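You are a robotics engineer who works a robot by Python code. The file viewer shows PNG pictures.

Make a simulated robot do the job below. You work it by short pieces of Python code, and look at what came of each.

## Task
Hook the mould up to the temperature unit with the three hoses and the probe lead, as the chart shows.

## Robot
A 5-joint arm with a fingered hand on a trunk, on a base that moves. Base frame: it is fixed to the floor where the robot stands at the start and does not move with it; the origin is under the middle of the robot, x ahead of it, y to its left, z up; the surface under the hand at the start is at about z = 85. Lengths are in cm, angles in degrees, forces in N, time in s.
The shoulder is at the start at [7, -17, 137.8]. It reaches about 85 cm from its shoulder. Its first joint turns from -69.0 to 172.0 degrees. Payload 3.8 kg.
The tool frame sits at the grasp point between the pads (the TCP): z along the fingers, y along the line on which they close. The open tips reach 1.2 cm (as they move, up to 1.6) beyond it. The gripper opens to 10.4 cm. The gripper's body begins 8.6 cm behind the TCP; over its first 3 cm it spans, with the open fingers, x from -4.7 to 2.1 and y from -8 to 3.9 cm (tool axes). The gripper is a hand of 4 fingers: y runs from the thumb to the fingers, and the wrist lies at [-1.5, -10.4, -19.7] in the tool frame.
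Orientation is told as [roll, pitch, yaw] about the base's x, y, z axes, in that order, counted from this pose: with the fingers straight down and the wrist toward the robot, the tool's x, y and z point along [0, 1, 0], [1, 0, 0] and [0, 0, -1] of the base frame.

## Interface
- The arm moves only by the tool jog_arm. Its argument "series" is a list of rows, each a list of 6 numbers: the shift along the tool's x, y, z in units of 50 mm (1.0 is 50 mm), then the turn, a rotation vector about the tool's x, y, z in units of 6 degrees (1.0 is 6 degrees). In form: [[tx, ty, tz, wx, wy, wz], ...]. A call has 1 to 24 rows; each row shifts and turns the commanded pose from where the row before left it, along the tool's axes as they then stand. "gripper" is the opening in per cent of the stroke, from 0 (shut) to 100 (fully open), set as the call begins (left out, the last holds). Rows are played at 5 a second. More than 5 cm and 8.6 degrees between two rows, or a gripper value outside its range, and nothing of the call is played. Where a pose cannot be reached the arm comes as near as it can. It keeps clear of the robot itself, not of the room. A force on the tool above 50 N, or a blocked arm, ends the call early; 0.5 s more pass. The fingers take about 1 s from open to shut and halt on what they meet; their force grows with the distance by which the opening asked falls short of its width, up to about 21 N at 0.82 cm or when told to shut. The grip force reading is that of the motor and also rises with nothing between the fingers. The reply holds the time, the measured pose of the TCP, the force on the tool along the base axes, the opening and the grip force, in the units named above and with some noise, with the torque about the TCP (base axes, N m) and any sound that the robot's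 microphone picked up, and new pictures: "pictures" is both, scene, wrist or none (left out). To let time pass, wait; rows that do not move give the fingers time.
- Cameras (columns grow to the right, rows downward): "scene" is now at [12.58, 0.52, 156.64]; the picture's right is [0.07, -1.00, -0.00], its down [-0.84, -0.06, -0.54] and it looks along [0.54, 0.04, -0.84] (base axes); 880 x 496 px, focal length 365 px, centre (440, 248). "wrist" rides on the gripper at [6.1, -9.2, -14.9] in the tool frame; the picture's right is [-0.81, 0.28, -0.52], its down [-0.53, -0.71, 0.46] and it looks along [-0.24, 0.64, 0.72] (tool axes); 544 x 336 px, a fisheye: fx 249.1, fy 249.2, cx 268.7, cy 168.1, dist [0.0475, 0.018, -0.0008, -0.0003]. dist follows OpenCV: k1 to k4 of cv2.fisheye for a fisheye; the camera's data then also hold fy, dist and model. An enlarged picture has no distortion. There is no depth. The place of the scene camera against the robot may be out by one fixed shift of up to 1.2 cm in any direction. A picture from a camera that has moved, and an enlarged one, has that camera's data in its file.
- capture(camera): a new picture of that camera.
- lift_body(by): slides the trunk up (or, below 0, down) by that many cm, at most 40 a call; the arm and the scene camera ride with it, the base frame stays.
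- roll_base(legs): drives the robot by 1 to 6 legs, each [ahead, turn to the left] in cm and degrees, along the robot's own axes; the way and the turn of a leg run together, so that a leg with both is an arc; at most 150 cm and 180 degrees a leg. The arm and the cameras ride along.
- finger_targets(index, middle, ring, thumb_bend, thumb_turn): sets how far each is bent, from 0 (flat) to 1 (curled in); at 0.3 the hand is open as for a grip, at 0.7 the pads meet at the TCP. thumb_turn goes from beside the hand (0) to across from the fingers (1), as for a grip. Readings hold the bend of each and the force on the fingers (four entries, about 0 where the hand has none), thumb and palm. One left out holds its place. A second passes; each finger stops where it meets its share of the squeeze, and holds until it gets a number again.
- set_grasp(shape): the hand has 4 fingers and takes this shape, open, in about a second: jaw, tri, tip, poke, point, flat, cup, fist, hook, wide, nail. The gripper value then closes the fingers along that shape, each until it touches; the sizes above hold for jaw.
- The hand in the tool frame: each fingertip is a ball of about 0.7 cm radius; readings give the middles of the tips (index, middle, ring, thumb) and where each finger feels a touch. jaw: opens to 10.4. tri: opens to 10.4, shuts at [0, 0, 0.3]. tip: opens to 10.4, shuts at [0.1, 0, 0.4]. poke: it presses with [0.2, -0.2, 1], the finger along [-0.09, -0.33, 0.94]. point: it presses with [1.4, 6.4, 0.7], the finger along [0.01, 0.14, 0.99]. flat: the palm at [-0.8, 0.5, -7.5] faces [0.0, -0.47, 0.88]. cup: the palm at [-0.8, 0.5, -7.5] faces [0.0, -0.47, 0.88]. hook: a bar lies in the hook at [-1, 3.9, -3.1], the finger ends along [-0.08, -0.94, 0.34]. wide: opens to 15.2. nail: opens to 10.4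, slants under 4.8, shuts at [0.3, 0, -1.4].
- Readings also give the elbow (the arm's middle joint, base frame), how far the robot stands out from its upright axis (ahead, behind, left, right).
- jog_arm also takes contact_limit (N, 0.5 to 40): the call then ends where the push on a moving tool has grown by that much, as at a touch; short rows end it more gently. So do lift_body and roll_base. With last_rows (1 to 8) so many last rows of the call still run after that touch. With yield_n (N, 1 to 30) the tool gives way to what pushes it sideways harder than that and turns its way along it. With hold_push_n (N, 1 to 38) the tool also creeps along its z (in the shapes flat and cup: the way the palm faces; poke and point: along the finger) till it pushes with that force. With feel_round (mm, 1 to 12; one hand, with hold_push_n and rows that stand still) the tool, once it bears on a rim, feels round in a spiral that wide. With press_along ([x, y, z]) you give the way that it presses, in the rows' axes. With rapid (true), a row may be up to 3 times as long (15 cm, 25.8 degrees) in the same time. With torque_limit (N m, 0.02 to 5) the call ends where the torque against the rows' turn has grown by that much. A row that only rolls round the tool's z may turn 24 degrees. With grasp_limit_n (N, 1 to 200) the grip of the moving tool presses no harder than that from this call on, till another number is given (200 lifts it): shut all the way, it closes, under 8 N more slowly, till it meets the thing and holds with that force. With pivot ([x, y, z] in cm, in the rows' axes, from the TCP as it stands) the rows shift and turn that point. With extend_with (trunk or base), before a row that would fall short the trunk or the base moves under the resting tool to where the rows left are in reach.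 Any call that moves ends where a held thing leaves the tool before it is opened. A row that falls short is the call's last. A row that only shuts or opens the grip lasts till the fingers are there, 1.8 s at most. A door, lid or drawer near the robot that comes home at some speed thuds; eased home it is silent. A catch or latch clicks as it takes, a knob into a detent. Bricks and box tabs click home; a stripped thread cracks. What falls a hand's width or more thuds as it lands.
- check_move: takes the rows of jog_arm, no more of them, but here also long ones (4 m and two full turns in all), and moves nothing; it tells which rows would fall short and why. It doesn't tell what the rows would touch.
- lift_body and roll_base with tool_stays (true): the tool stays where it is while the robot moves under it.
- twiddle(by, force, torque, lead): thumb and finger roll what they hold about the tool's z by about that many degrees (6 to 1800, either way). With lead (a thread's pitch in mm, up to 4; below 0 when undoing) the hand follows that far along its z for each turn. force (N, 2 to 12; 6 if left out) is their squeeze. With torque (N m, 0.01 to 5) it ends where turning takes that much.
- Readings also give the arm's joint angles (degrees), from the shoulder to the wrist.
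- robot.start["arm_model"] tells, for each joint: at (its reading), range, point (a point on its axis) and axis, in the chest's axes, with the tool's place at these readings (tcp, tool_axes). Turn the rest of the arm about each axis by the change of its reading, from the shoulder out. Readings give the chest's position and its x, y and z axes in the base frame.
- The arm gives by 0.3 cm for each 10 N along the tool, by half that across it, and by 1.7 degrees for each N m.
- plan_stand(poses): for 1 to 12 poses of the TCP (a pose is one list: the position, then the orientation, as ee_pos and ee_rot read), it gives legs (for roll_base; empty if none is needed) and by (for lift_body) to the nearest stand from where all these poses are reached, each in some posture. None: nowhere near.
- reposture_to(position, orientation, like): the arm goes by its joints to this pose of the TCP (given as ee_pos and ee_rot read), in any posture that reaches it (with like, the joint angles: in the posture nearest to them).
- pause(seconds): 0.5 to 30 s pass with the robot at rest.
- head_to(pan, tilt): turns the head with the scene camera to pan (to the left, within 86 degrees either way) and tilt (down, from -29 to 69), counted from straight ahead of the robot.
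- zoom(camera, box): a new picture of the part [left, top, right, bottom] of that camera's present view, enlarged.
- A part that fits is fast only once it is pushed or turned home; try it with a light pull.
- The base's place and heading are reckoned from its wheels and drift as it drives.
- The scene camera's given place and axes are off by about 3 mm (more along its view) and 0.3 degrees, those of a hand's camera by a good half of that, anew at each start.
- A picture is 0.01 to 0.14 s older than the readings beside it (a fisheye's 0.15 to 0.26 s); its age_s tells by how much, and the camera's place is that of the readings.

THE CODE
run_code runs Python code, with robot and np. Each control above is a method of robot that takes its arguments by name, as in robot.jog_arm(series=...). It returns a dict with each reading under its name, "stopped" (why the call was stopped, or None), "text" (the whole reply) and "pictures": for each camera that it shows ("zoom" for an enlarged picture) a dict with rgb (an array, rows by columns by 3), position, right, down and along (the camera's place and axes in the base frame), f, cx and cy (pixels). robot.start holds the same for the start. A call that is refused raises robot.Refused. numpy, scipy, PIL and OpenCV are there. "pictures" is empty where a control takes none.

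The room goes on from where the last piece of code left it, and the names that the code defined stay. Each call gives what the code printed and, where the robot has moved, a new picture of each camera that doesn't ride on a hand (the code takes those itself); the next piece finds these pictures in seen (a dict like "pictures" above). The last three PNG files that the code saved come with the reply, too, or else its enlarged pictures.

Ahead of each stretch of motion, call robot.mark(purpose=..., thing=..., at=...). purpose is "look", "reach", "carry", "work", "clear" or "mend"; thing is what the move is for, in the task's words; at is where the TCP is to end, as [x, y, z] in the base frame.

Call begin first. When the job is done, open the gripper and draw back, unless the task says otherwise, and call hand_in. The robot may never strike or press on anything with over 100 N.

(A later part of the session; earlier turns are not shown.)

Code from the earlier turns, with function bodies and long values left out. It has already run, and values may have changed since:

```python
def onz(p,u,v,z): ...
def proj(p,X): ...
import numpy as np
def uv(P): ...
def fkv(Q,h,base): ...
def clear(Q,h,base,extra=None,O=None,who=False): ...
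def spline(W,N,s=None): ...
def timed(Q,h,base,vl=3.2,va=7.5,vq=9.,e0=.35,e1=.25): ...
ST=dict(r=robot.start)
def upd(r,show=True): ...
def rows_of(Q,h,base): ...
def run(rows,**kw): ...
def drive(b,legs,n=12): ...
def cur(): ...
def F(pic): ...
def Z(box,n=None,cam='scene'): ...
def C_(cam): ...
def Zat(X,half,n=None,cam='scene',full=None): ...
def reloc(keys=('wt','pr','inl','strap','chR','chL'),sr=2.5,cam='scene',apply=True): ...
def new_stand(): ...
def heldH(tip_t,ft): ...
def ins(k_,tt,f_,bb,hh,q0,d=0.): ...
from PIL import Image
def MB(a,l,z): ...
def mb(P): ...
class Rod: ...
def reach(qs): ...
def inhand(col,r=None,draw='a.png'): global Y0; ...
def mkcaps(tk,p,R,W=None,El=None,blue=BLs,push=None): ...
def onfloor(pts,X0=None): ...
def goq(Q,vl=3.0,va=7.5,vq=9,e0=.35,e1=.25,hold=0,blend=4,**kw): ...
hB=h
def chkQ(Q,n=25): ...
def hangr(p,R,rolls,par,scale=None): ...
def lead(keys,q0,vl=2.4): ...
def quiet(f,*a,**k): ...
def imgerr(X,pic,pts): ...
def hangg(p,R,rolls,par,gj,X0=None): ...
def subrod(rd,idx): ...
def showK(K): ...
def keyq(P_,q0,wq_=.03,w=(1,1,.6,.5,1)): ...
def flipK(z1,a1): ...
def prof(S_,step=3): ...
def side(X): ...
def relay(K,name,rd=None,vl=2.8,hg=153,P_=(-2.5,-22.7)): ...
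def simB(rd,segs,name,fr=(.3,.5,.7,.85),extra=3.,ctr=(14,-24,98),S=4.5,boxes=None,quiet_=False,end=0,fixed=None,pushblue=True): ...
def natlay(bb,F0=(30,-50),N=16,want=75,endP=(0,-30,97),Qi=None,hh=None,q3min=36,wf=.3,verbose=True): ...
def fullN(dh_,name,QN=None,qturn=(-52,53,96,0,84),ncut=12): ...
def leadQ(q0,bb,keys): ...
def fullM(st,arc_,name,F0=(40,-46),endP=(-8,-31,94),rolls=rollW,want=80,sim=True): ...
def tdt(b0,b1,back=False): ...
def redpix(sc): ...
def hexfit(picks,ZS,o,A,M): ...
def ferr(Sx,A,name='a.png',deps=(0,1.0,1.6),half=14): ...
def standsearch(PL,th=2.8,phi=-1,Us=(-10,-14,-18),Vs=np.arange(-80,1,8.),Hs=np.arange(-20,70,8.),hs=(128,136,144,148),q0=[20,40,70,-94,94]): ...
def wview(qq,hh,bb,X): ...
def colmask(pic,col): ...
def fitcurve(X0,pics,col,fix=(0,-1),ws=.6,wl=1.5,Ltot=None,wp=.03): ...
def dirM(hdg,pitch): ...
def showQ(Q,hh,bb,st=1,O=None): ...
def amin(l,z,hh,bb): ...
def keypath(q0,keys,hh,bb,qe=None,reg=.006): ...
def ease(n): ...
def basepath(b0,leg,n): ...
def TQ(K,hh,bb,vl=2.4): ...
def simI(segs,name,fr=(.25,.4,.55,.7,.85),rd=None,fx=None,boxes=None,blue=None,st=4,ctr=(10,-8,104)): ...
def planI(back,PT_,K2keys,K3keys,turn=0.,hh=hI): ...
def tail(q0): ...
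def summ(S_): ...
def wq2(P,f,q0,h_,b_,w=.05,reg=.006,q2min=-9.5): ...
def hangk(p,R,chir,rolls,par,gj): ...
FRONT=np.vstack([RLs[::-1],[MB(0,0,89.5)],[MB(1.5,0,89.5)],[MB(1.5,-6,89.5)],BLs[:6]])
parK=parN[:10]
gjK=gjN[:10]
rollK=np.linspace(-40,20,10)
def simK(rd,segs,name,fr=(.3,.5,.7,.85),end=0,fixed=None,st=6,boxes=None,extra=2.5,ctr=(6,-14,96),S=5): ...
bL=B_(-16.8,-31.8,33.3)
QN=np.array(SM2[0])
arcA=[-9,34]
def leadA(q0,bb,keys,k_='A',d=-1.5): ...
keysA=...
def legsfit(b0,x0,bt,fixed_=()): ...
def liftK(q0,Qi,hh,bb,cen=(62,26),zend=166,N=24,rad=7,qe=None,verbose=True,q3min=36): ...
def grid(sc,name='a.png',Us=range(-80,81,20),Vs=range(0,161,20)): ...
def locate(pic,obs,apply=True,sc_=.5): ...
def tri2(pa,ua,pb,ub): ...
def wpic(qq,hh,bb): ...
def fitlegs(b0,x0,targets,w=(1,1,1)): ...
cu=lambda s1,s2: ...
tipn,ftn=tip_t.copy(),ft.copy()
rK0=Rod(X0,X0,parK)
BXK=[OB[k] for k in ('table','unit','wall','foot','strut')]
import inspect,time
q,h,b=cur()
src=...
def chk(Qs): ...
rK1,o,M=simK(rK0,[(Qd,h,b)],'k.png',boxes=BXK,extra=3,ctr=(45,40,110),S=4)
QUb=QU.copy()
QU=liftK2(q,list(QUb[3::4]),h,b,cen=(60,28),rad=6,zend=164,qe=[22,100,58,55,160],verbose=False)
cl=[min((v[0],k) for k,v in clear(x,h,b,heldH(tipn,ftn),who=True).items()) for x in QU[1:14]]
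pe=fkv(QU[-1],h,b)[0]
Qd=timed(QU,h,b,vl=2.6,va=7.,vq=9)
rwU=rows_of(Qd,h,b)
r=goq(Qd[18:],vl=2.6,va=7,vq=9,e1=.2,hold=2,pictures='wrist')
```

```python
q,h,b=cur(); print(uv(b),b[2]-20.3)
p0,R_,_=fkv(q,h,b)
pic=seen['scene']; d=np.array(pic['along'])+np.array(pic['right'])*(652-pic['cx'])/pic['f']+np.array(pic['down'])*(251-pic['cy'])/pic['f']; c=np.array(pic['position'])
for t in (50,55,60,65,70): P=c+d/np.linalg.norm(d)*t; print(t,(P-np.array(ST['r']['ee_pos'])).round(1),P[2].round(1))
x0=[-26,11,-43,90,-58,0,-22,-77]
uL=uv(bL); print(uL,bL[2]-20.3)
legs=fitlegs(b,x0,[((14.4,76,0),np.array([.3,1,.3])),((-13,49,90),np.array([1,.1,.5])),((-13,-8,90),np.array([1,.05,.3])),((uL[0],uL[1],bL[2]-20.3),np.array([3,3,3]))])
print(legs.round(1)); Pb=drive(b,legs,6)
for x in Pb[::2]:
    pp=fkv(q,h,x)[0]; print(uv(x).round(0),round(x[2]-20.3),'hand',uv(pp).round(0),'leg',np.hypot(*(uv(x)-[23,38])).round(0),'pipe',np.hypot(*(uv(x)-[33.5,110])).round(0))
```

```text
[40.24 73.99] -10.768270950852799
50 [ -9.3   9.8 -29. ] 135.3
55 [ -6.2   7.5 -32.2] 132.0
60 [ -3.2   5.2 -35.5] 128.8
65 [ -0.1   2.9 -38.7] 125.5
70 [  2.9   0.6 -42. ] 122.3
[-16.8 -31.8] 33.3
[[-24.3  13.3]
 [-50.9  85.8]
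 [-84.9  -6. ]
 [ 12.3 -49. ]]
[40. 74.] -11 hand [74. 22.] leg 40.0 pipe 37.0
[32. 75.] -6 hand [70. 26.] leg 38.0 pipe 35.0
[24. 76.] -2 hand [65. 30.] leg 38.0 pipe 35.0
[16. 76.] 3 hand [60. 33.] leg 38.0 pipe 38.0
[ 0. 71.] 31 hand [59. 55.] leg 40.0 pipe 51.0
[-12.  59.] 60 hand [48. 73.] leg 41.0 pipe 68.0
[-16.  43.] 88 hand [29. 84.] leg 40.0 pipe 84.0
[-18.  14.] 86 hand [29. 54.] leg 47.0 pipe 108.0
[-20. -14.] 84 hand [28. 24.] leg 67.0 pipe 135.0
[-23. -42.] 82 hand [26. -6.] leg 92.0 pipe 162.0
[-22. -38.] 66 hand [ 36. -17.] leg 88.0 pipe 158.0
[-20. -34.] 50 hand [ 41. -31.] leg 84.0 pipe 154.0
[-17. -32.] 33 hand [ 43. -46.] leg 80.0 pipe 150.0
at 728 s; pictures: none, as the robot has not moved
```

```python
legs=np.array([[-25.8,10.8],[-43,90],[-73.5,0],[-8.4,-56.7]])
Pb=drive(b,legs,6)
for x in Pb[::2]:
    pp=fkv(q,h,x)[0]; print(uv(x).round(1),round(x[2]-20.3),'hand',uv(pp).round(0),'leg',np.hypot(*(uv(x)-[23,38])).round(0),'pipe',np.hypot(*(uv(x)-[33.5,110])).round(0))
pe=fkv(q,h,Pb[-1])[0]
robot.mark(purpose='carry',thing='black hose',at=[float(x) for x in pe])
r=upd(robot.roll_base(legs=[[-25.8,11.0],[-43,92.0]]))
print(uv(cur()[2]),cur()[2][2]-20.3, np.round(r['fingertips'],2))
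```

```text
[40.2 74. ] -11 hand [74. 22.] leg 40.0 pipe 37.0
[31.7 75.3] -7 hand [68. 26.] leg 38.0 pipe 35.0
[23.2 76.1] -4 hand [63. 29.] leg 38.0 pipe 35.0
[14.6 76.4] 0 hand [57. 32.] leg 39.0 pipe 39.0
[ 0.9 72.7] 30 hand [60. 56.] leg 41.0 pipe 50.0
[-9.1 62.7] 60 hand [51. 77.] leg 41.0 pipe 64.0
[-12.8  49. ] 90 hand [32. 91.] leg 37.0 pipe 77.0
[-12.8  24.5] 90 hand [32. 67.] leg 38.0 pipe 97.0
[-12.7   0. ] 90 hand [32. 42.] leg 52.0 pipe 119.0
[-12.7 -24.5] 90 hand [32. 18.] leg 72.0 pipe 142.0
[-13.2 -27.2] 71 hand [43. -1.] leg 75.0 pipe 145.0
[-14.5 -29.7] 52 hand [ 47. -23.] leg 77.0 pipe 148.0
[-16.6 -31.6] 33 hand [ 43. -45.] leg 80.0 pipe 150.0
t 734.9 stop None pos [-19.18, 95.81, 164.27] rot [73.9, -33.7, 119.3] F [0.3, 0.1, -0.3] gap 0.92 gf 20.8 q [ 20.7  95.7  68.3  72.7 163.7] base [-37.65  37.23 118.72] h 147.53
    ['touch: [[0.91, 0.73, 0.37], [-0.75, 0.86, 0.46], -, [-0.14, -0.99, 0.3]]', 'cut short: leg 2']
[-12.55  49.36] 91.48638502977383 [[ 1.01  1.03  0.31]
 [-0.83  1.09  0.47]
 [-2.55 -0.42 -6.62]
 [-0.14 -1.48  0.25]]
at 735 s; pictures: scene
```

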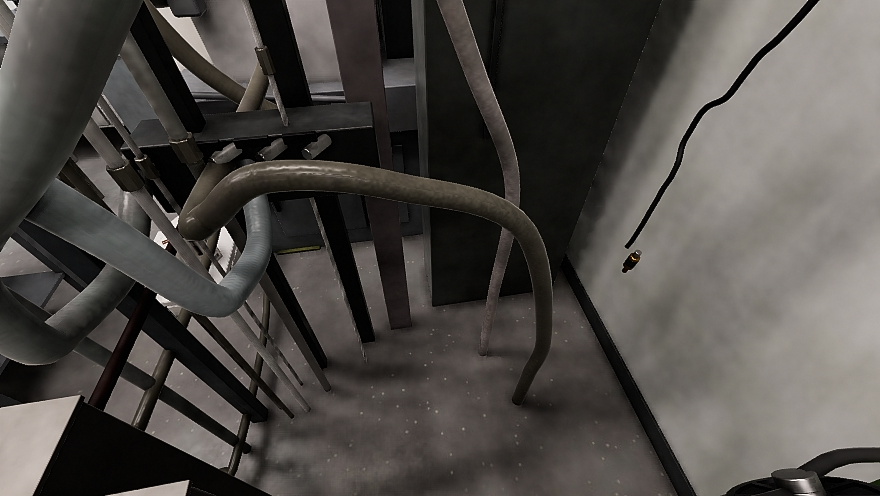

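```python
print(r['text'][:1500])
z=robot.zoom(camera='scene',box=[560,180,760,300])['pictures']['zoom']; Image.fromarray(z['rgb']).save('z.png')
```

```text
time_s: 734.9
ee_pos: [-19.18, 95.81, 164.27]
ee_rot: [73.9, -33.7, 119.3]
force: [0.3, 0.1, -0.3]
torque: [0.0, -0.04, -0.01]
finger_gap: 0.92
gripper_force: 20.8
shape: tri
bend: [0.68, 0.66, 1.0, 0.65, 1.0]
finger forces: [9.4, 9.8, 0.1, 0.0, 19.9, 0.0]
fingertips: [[1.01, 1.03, 0.31], [-0.83, 1.09, 0.47], [-2.55, -0.42, -6.62], [-0.14, -1.48, 0.25]]
touch: [[0.91, 0.73, 0.37], [-0.75, 0.86, 0.46], -, [-0.14, -0.99, 0.3]]
joint angles: [20.7, 95.7, 0.0, 68.3, 0.0, 72.7, 163.7]
elbow: [2.6, 69.38, 151.64]
trunk travel left (down, up): [-92.7, 1.3]
robot x, y, heading: [-37.95, 37.27, 118.7]
stands out: [47.2, 27.2, 30.9, 69.4]
chest position: [-37.65, 37.23, 147.53]
chest axes: [[-0.4805, 0.877, 0.0], [-0.877, -0.4805, 0.0004], [0.0004, 0.0002, 1.0]]
head pan, tilt: [-12.0, 48.0]
cut short: leg 2
at 738 s; pictures: z.png
```

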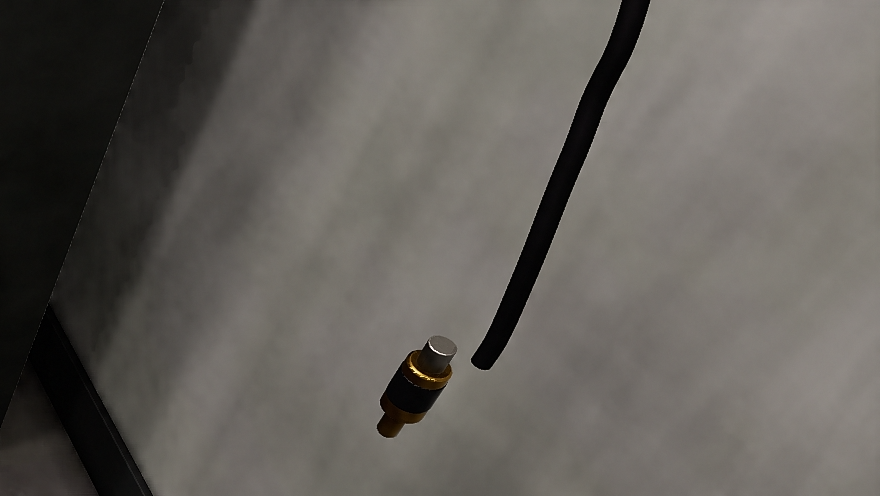

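```python
r=upd(robot.roll_base(legs=[[-73.5,0.0],[-8.4,-57.5]]))
print(uv(cur()[2]),cur()[2][2]-20.3, np.round(r['fingertips'],2))
pw=robot.capture(camera='wrist')['pictures']['wrist']; Image.fromarray(pw['rgb']).resize((1088,672),Image.LANCZOS).save('w.png')
```

```text
t 748.3 stop None pos [57.39, -20.56, 164.23] rot [74.1, -33.5, 60.7] F [-0.3, 0.2, -1.0] gap 0.94 gf 21.1 q [ 20.7  95.7  68.3  72.8 163.7] base [ -2.29 -35.33  60.13] h 147.5
    ['touch: [[0.92, 0.82, 0.34], [-0.89, 0.74, 0.33], -, [0.0, -0.91, 0.29]]']
[-14.31 -31.34] 32.89353170312248 [[ 0.9   1.18  0.41]
 [-0.79  0.91  0.38]
 [-2.55 -0.42 -6.62]
 [ 0.12 -1.45  0.26]]
at 749 s; pictures: scene, w.png
```

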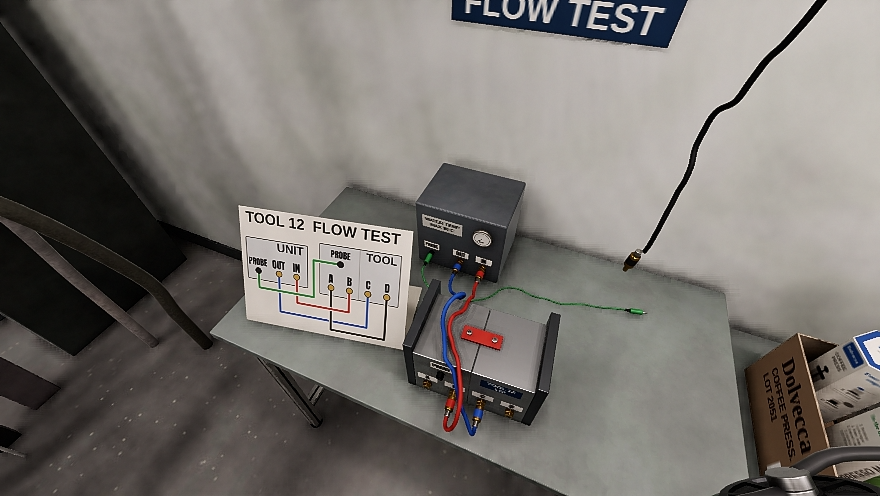

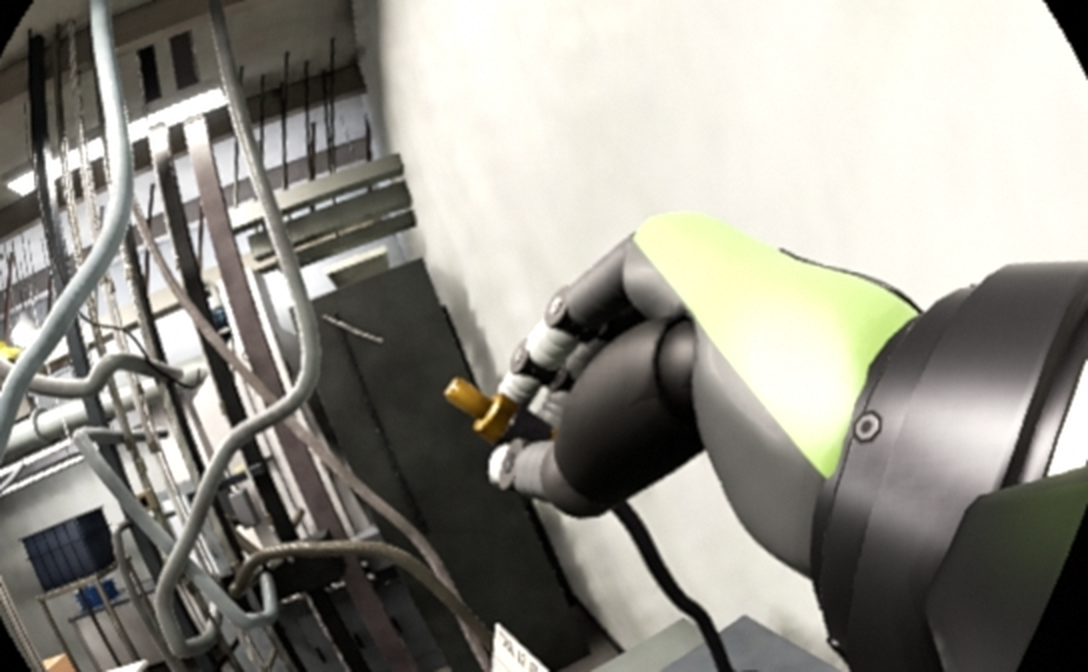

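```python
robot.mark(purpose='look',thing='mould',at=[float(x) for x in fkv(*cur())[0]])
r=upd(robot.head_to(pan=-40,tilt=55)); new_stand()
reloc(sr=7,apply=True); reloc(sr=2.5); q,h,b=cur(); print(uv(b),b[2]-20.3,h)
```

```text
t 750.4 stop None pos [57.28, -20.7, 164.29] rot [74.0, -33.6, 60.7] F [0.5, -0.2, -0.4] gap 0.93 gf 21.2 q [ 20.7  95.7  68.3  72.8 163.7] base [ -2.3  -35.22  60.14] h 147.36
    ['touch: [[1.01, 0.73, 0.24], [-1.02, 0.67, 0.38], -, [-0.06, -1.0, 0.23]]']
   wt 0.77 0.0 -1.12;   pr 0.89 0.08 -1.36;   inl 0.95 -0.28 -1.08;   strap 0.75 -0.92 -0.84;   chR 0.92 -0.04 -1.08;   chL 0.89 0.68 -1.44;
 drift [-0.2  -0.9  -5.93] res 0.06 6
   wt 0.98 -0.02 0.02;   pr 0.98 -0.02 0.02;   inl 0.99 -0.02 0.02;   strap 0.8 -0.02 -0.02;   chR 0.97 0.02 -0.02;   chL 0.98 -0.02 -0.02;
 drift [-0.19 -0.93 -5.92] res 0.03 6
[-14.88 -33.04] 33.91419956950661 147.36
at 754 s; pictures: scene, 1464_zoom.png, 1465_zoom.png, 1466_zoom.png
```

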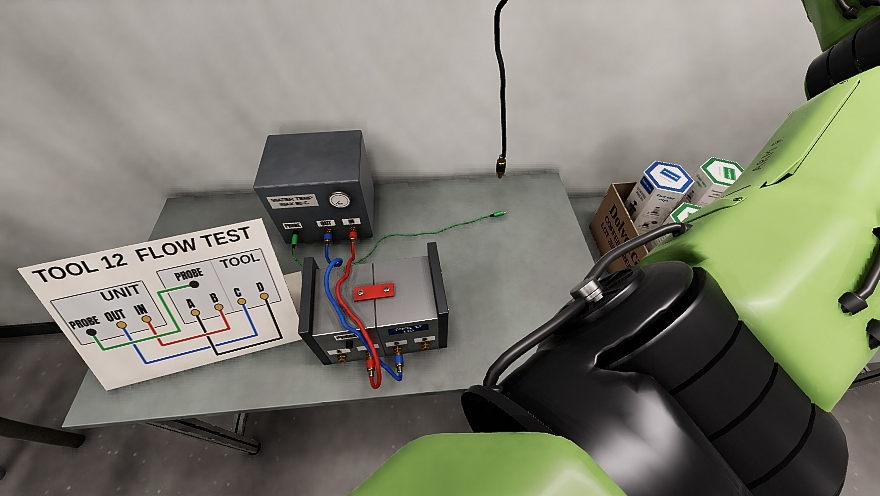

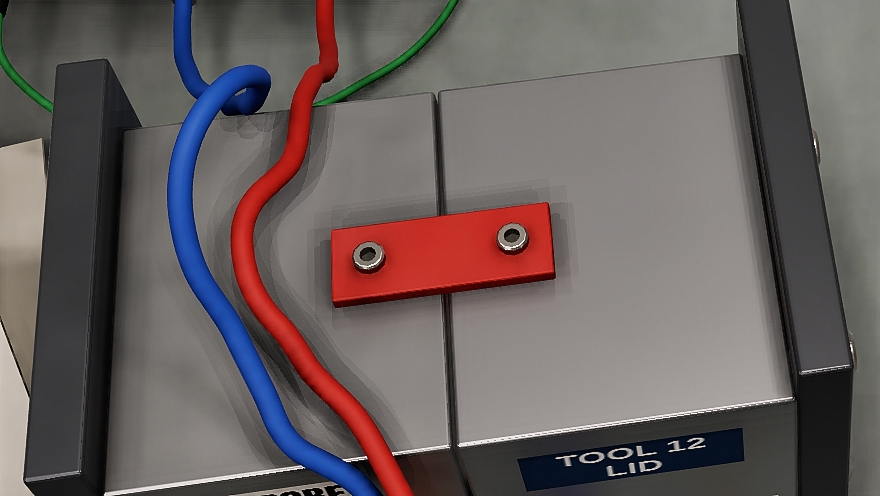

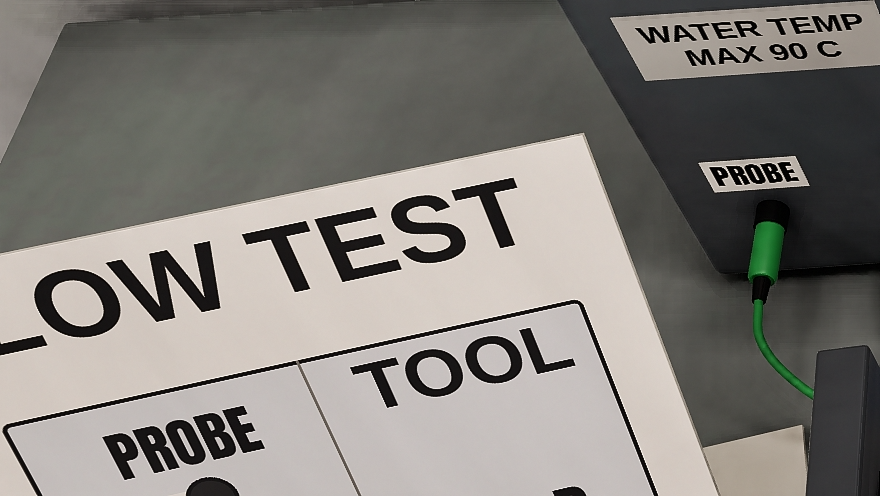

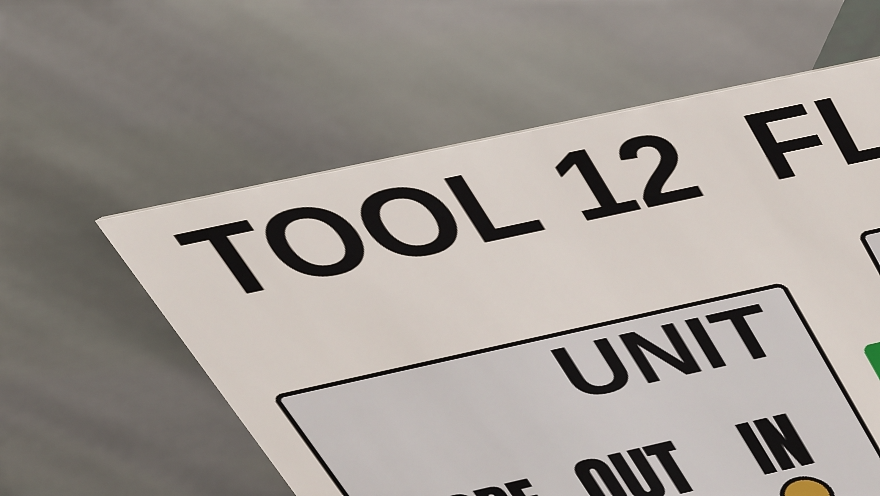

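```python
r=upd(robot.pause(seconds=0.5),show=False)
tt,ff=inhand('black',draw='a.png'); Image.open('a.png').save('a.png')
print(np.round(QN).astype(int)); print(keysA, arcA, hB)
showQ(QN,h,b,st=2)
```

```text
edges {'sil': 40, 'band': 27, 'tip': 1} med res 0.003 cm sd depth 0.046
  in hand [3.28 0.02 0.14] [0.4 3.4] was [ 3.35 -0.1   0.33] [1.5 0. ] {'rp': 0.445, 'rb': 0.891}
   pinch [-0.02 -0.18  0.11]
[[ 10  87  36  54 158]
 [  7  85  41  54 154]
 [  4  84  46  55 151]
 [  0  82  50  58 148]
 [ -4  81  54  62 145]
 [ -9  81  58  67 141]
 [-14  80  61  72 136]
 [-20  79  65  76 130]
 [-26  78  69  79 123]
 [-33  77  73  80 114]
 [-39  74  76  80 105]
 [-45  72  80  77  96]
 [-50  68  83  72  87]
 [-55  65  86  66  79]
 [-57  61  88  58  73]
 [-59  57  89  49  68]
 [-59  53  90  40  64]
 [-59  48  91  30  61]]
[((-12.5, -10, 91.5), 110, 8, 0.08), ((-14.5, -3, 91), 80, 5, 0.1), ((-13.5, 3.5, 90.7), 50, 3, 0.12), ((-9.5, 7.6, 90.2), 22, 1, 0.15), ((-6.5, 7, 89.8), 5, 0, 0.15)] [-9, 34] 147.37
[ 10  87  36  54 158] [ 37.  -49.2 151.1] hdgM 143 pitch 68 phi -77 {}
[  4  84  46  55 151] [ 35.8 -41.1 144.3] hdgM 141 pitch 66 phi -62 {}
[ -4  81  54  62 145] [ 31.  -34.7 137.6] hdgM 145 pitch 64 phi -51 {}
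[-14  80  61  72 136] [ 23.3 -30.8 130.9] hdgM 154 pitch 62 phi -43 {}
[-26  78  69  79 123] [ 14.2 -29.  124.1] hdgM -193 pitch 60 phi -42 {}
[-39  74  76  80 105] [  5.2 -28.7 117.4] hdgM -184 pitch 55 phi -45 {}
[-50  68  83  72  87] [ -2.1 -28.8 110.8] hdgM -189 pitch 49 phi -42 {}
[-57  61  88  58  73] [ -6.5 -29.3 104.1] hdgM 155 pitch 41 phi -32 {}
[-59  53  90  40  64] [ -8.  -30.9  97.4] hdgM 137 pitch 31 phi -20 {}
at 759 s; pictures: scene, a.png
```

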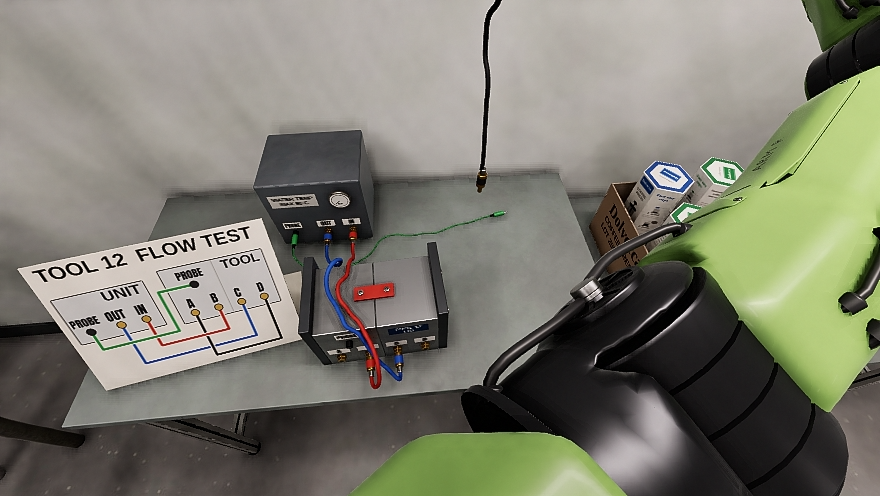

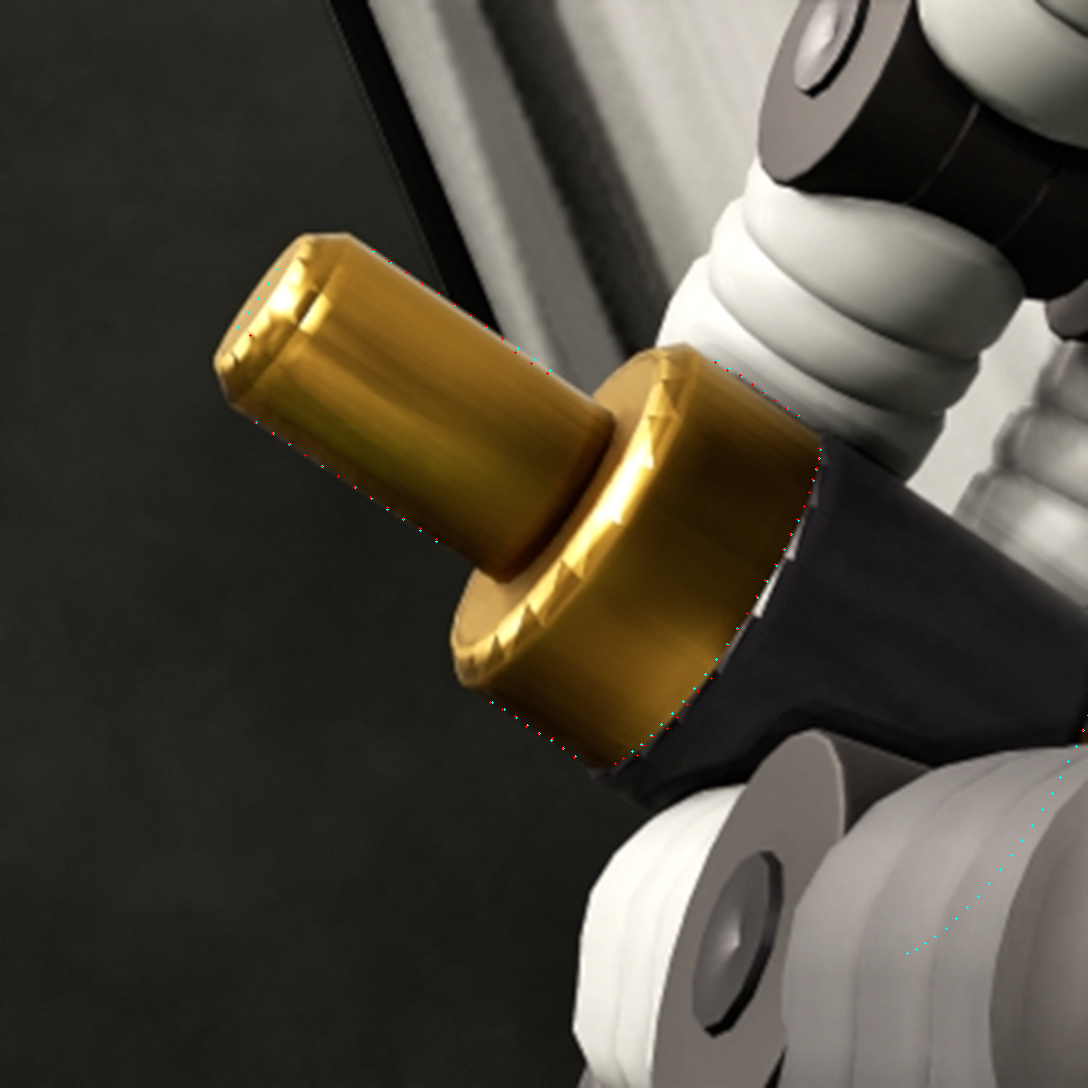

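```python
print(type(FRONT), np.shape(FRONT) if not isinstance(FRONT,(list,tuple)) else [np.shape(x) for x in FRONT])
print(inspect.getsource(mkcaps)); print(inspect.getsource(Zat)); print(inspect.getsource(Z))
full=C_('scene'); zf=Zat(MB(0,-3,95),55,None,'scene',full)
from PIL import ImageDraw
im=Image.fromarray(zf['rgb']).resize((zf['rgb'].shape[1]*2,zf['rgb'].shape[0]*2),Image.LANCZOS); dr=ImageDraw.Draw(im)
for P in np.reshape(FRONT,(-1,3)):
    u_,v_=proj(F(zf),P)[0]*2; dr.ellipse([u_-4,v_-4,u_+4,v_+4],outline='yellow')
im.save('z.png'); print([mb(x).round(1).tolist() for x in np.reshape(FRONT,(-1,3))])
```

```text
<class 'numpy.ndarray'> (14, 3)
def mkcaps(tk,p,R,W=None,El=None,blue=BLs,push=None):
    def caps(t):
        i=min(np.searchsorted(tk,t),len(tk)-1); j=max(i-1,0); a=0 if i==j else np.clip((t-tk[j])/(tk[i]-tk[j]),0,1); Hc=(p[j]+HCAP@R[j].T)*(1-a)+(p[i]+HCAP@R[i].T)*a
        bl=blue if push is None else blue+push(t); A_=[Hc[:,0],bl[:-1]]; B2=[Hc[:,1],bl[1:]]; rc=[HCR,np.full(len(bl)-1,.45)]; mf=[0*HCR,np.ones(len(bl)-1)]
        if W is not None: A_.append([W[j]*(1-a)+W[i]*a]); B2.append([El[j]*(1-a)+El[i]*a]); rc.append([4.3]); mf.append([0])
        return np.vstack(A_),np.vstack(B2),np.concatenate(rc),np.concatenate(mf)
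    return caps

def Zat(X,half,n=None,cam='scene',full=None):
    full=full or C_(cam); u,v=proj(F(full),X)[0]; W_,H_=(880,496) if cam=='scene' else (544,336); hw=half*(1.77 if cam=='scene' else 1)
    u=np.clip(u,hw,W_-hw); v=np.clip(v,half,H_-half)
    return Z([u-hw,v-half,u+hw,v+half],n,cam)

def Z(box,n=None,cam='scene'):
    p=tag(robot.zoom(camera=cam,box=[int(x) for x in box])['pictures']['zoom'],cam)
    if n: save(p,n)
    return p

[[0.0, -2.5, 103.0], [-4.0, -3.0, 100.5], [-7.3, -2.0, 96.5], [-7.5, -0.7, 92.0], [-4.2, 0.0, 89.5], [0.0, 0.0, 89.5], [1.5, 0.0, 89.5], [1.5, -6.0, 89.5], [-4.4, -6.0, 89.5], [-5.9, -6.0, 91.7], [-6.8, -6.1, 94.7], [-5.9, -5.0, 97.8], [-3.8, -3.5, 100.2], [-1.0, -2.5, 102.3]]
at 762 s; pictures: z.png
```

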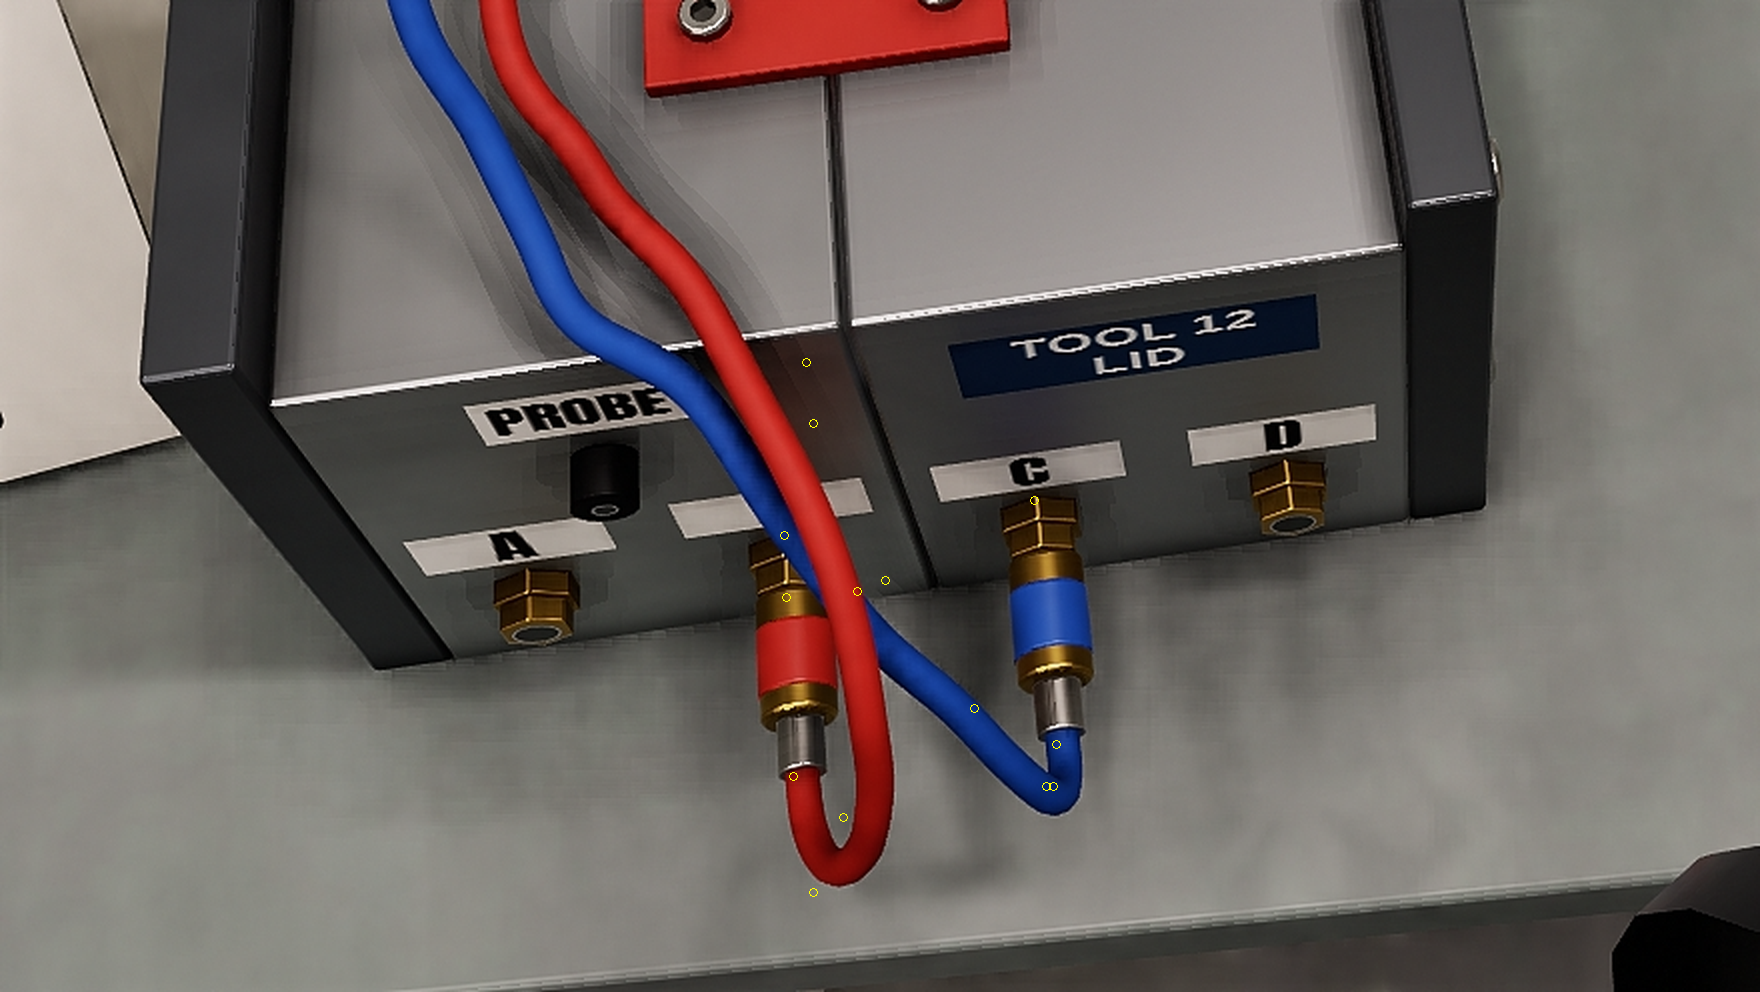

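```python
q,h,b=cur(); p0,R_,_=fkv(q,h,b); rH=hangk(p0,R_,-1,rollK,parK,gjK)
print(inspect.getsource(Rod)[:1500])
print(rollK,np.round(gjK,2)); print(np.round(parK,3) if not isinstance(parK,dict) else parK)
```

```text
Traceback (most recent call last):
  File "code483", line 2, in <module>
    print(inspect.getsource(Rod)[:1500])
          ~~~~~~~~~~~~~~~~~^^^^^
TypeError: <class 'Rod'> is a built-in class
at 762 s; pictures: none, as the robot has not moved
```

```python
XH=rH.x.transpose(1,2,0)
sp=C_('scene'); wp=C_('wrist')
cols=['red','orange','green','blue','magenta','cyan','brown','yellow','purple','white']
def over(pic,XX,name,sc=3,box=None):
    im=Image.fromarray(pic['rgb']).resize((pic['rgb'].shape[1]*sc,pic['rgb'].shape[0]*sc),Image.LANCZOS); dr=ImageDraw.Draw(im)
    for X,c in zip(XX,cols):
        U=proj(F(pic),X)*sc+(sc-1)/2; dr.line([tuple(x) for x in U],fill=c,width=1)
    if box: im=im.crop([x*sc for x in box])
    im.save(name)
over(sp,XH,'a.png',4,(380,0,620,230)); over(wp,XH,'b.png',4,(200,150,480,336))
print([mb(x[0]).round(1) for x in XH[:1]],[mb(x[-1]).round(1).tolist() for x in XH])
```

```text
[array([ 17.4, -27.8, 166.7])] [[22.9, -28.5, 114.9], [22.9, -28.6, 115.6], [22.7, -28.5, 115.7], [22.7, -28.2, 114.8], [22.7, -28.1, 114.9], [22.6, -28.2, 115.5], [22.5, -28.0, 115.1], [22.4, -27.9, 114.9], [22.3, -27.9, 115.6], [22.6, -27.7, 115.3]]
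at 766 s; pictures: a.png, b.png
```

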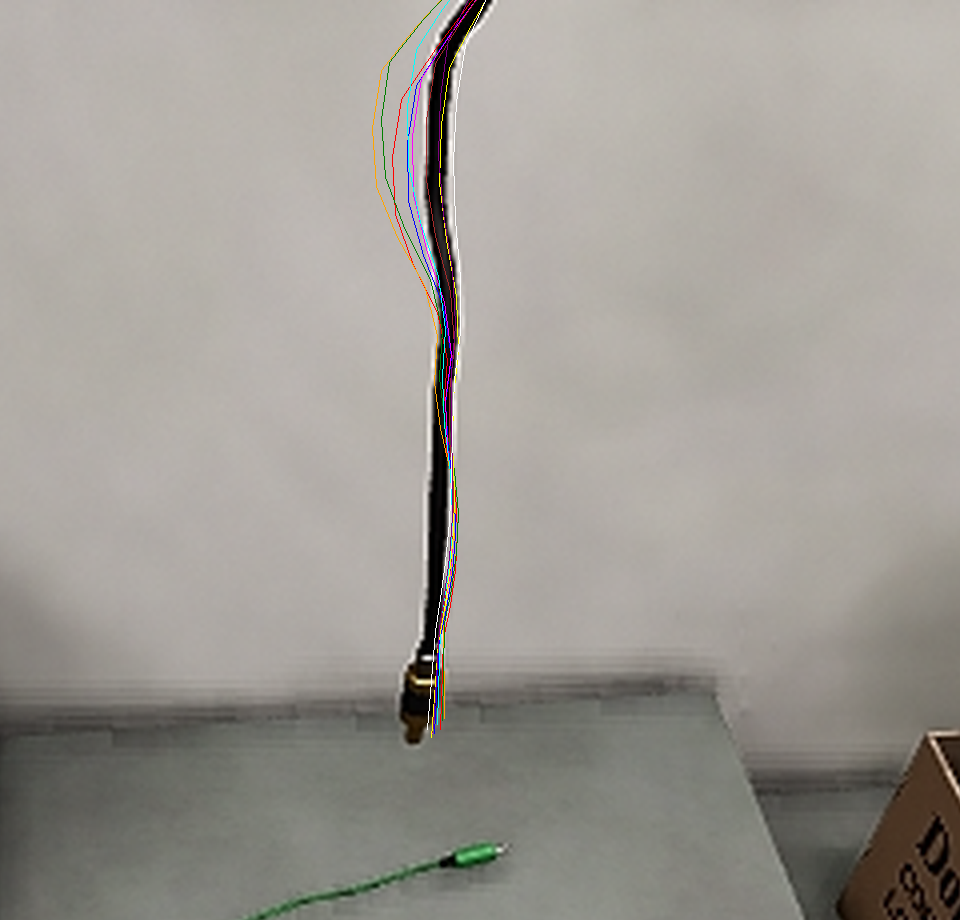

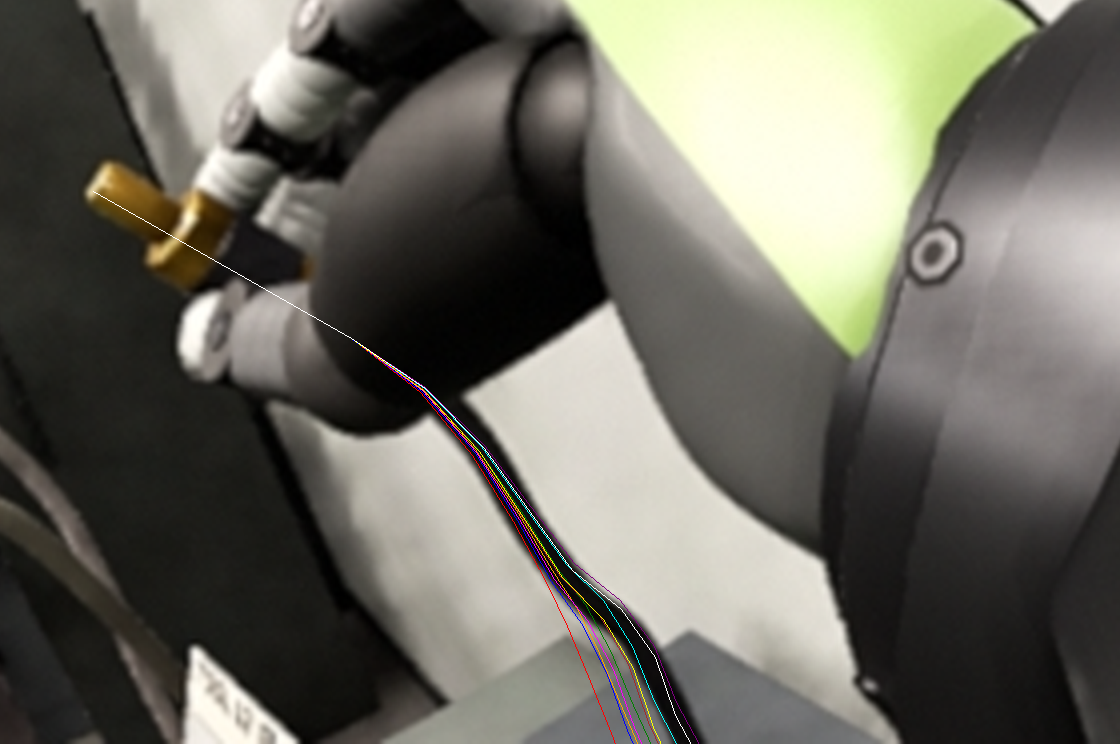

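```python
rollK2=np.linspace(-5,25,10)
rH=hangk(p0,R_,-1,rollK2,parK,gjK)
QL=spline([q]+list(QN[4:-1:2])+[QN[-1]],40); showQ(QL,h,b,st=5)
QLd=timed(QL,h,b,vl=2.6); print(len(QLd))
t0=time.time(); rL,oL,M=simK(rH,[(QLd,h,b)],'a.png',extra=1.5,ctr=(10,-25,100)); print(time.time()-t0)
```

```text
[ 21  96  68  73 164] [ 19.6 -27.9 164.2] hdgM -178 pitch 52 phi -66 {}
[  5  85  56  62 152] [ 31.4 -33.7 147.8] hdgM -200 pitch 63 phi -65 {}
[ -9  80  57  66 141] [ 27.9 -33.  134. ] hdgM 147 pitch 63 phi -46 {}
[-22  79  66  77 128] [ 17.1 -29.3 126.5] hdgM -196 pitch 61 phi -42 {}
[-35  76  74  80 111] [  8.  -28.8 119.5] hdgM -186 pitch 57 phi -44 {}
[-47  71  81  76  93] [  0.2 -28.7 113.2] hdgM -186 pitch 52 phi -44 {}
[-55  64  86  64  77] [ -5.2 -29.  106.6] hdgM -198 pitch 44 phi -37 {}
[-59  55  90  46  67] [ -7.7 -30.3  99.5] hdgM 143 pitch 34 phi -24 {}
40
t1.2 [ 27. -31. 157.] pitch 0.6..1.2 yaw 2.0..2.7 pull 0.7
t2.4 [ 32. -35. 143.] pitch 0.7..1.1 yaw 1.5..2.3 pull 0.6
t3.6 [ 24. -31. 132.] pitch 0.7..1.3 yaw 0.2..1.8 pull 0.6
t4.8 [ 12. -29. 123.] pitch 1.0..1.7 yaw 0.1..1.2 pull 0.4
t6.0 [  0. -29. 113.] pitch 0.8..1.5 yaw 0.3..1.2 pull 0.4
t7.2 [ -8. -30. 100.] pitch 0.2..1.3 yaw -1.3..0.7 pull 0.3
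t8.4 [ -8. -32.  94.] pitch 0.3..1.6 yaw -1.7..-0.5 pull 0.2
t9.3 [ -8. -32.  94.] pitch 0.7..1.5 yaw -1.7..-0.8 pull 0.1
other plug [((23, -36, 86), -40), ((22, -36, 86), -36), ((21, -36, 86), -37), ((24, -35, 86), -28), ((24, -35, 86), -20), ((23, -36, 86), -41), ((22, -36, 86), -38), ((24, -35, 86), -34), ((23, -35, 86), -20), ((23, -36, 86), -37)]
knee [[6, -24, 86], [6, -23, 86], [5, -23, 87], [6, -23, 87], [6, -24, 87], [6, -23, 86], [6, -23, 87], [7, -24, 86], [6, -24, 87], [6, -24, 87]]
13.212079763412476
at 766 s; pictures: a.png
```

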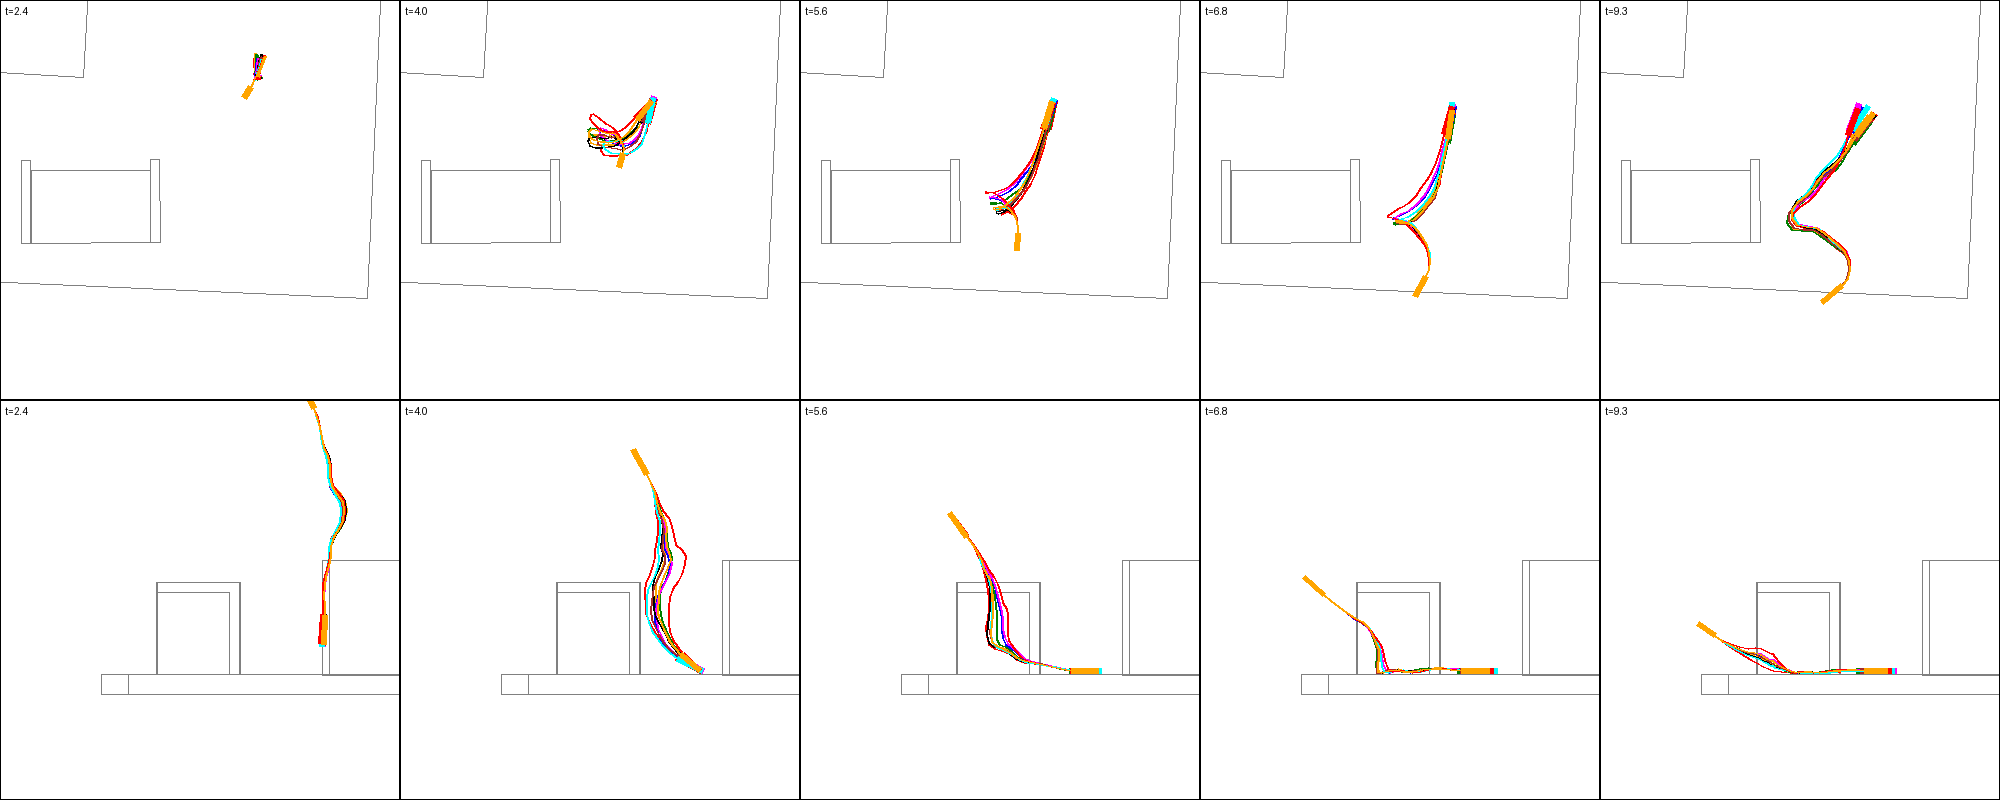

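```python
print([ (round(o_[0],1),mb(o_[1][4][-1]).round(0).astype(int).tolist()) for o_ in oL[8:22]])
print('green',[mb(onz(F(sp),u_,v_,85.3)).round(0).tolist() for u_,v_ in [(506,212),(490,215),(470,220),(440,230),(410,232),(385,235),(370,252)]])
for leg in ([-9,33],[-10.5,33],[-8,31],[-10,30]):
    b2=drive(b,[leg],1)[-1]; qa,*rest=ins('A',tipn,ftn,b2,hB,np.array([-30,30,100,-60,100.]),d=-1.5)
    print(leg,uv(b2).round(1),round(b2[2]-20.3),rest); showQ([QL[-1],qa],hB,b2)
```

```text
[(np.float64(1.6), [31, -33, 101]), (np.float64(1.8), [33, -34, 98]), (np.float64(2.0), [34, -35, 96]), (np.float64(2.2), [35, -36, 93]), (np.float64(2.4), [35, -37, 91]), (np.float64(2.6), [33, -37, 88]), (np.float64(2.8), [31, -36, 86]), (np.float64(3.0), [31, -36, 86]), (np.float64(3.2), [31, -36, 86]), (np.float64(3.4), [31, -36, 86]), (np.float64(3.6), [31, -36, 86]), (np.float64(3.8), [31, -36, 86]), (np.float64(4.0), [31, -36, 86]), (np.float64(4.2), [31, -36, 86])]
green [[39.0, -40.0, 85.0], [38.0, -36.0, 85.0], [37.0, -29.0, 85.0], [35.0, -20.0, 85.0], [36.0, -12.0, 85.0], [36.0, -5.0, 85.0], [30.0, -1.0, 85.0]]
[-9, 33] [-20.5 -39.9] 67 [np.float64(20.1), np.float64(3.564134406636241e-05)]
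[-59  48  91  30  61] [ -8.7 -18.2  94.1] hdgM -198 pitch 26 phi -14 {}
[   5    9   85 -105  153] [-5.   5.8 89.7] hdgM 0 pitch 0 phi 20 {'sA': 1.5, 'blue1': 1.8, 'blue2': -0.1, 'pB': -0.6}
[-10.5, 33] [-21.5 -41. ] 67 [np.float64(20.0), np.float64(3.6104096543377885e-05)]
[-59  48  91  30  61] [ -9.6 -19.3  94.1] hdgM -198 pitch 26 phi -14 {}
[   8    9   82 -105  153] [-5.   5.8 89.7] hdgM 0 pitch 0 phi 20 {'sA': 1.5, 'blue1': 1.8, 'blue2': -0.1, 'pB': -0.6}
[-8, 31] [-20. -39.] 65 [np.float64(23.2), np.float64(3.440078008088099e-05)]
[-59  48  91  30  61] [ -8.1 -18.7  94.1] hdgM -200 pitch 26 phi -14 {}
[   3    8   89 -103  152] [-5.   5.8 89.7] hdgM 0 pitch 0 phi 23 {'sA': 1.5, 'blue1': 1.4, 'blue2': 0.1, 'pB': -0.7}
[-10, 30] [-21.4 -40.5] 64 [np.float64(24.3), np.float64(3.439905311839522e-05)]
[-59  48  91  30  61] [ -9.5 -20.7  94.1] hdgM -201 pitch 26 phi -14 {}
[   7    7   85 -102  151] [-5.   5.8 89.7] hdgM 0 pitch 0 phi 24 {'sA': 1.5, 'blue1': 1.3, 'blue2': 0.2, 'pB': -0.7}
at 766 s; pictures: none, as the robot has not moved
```

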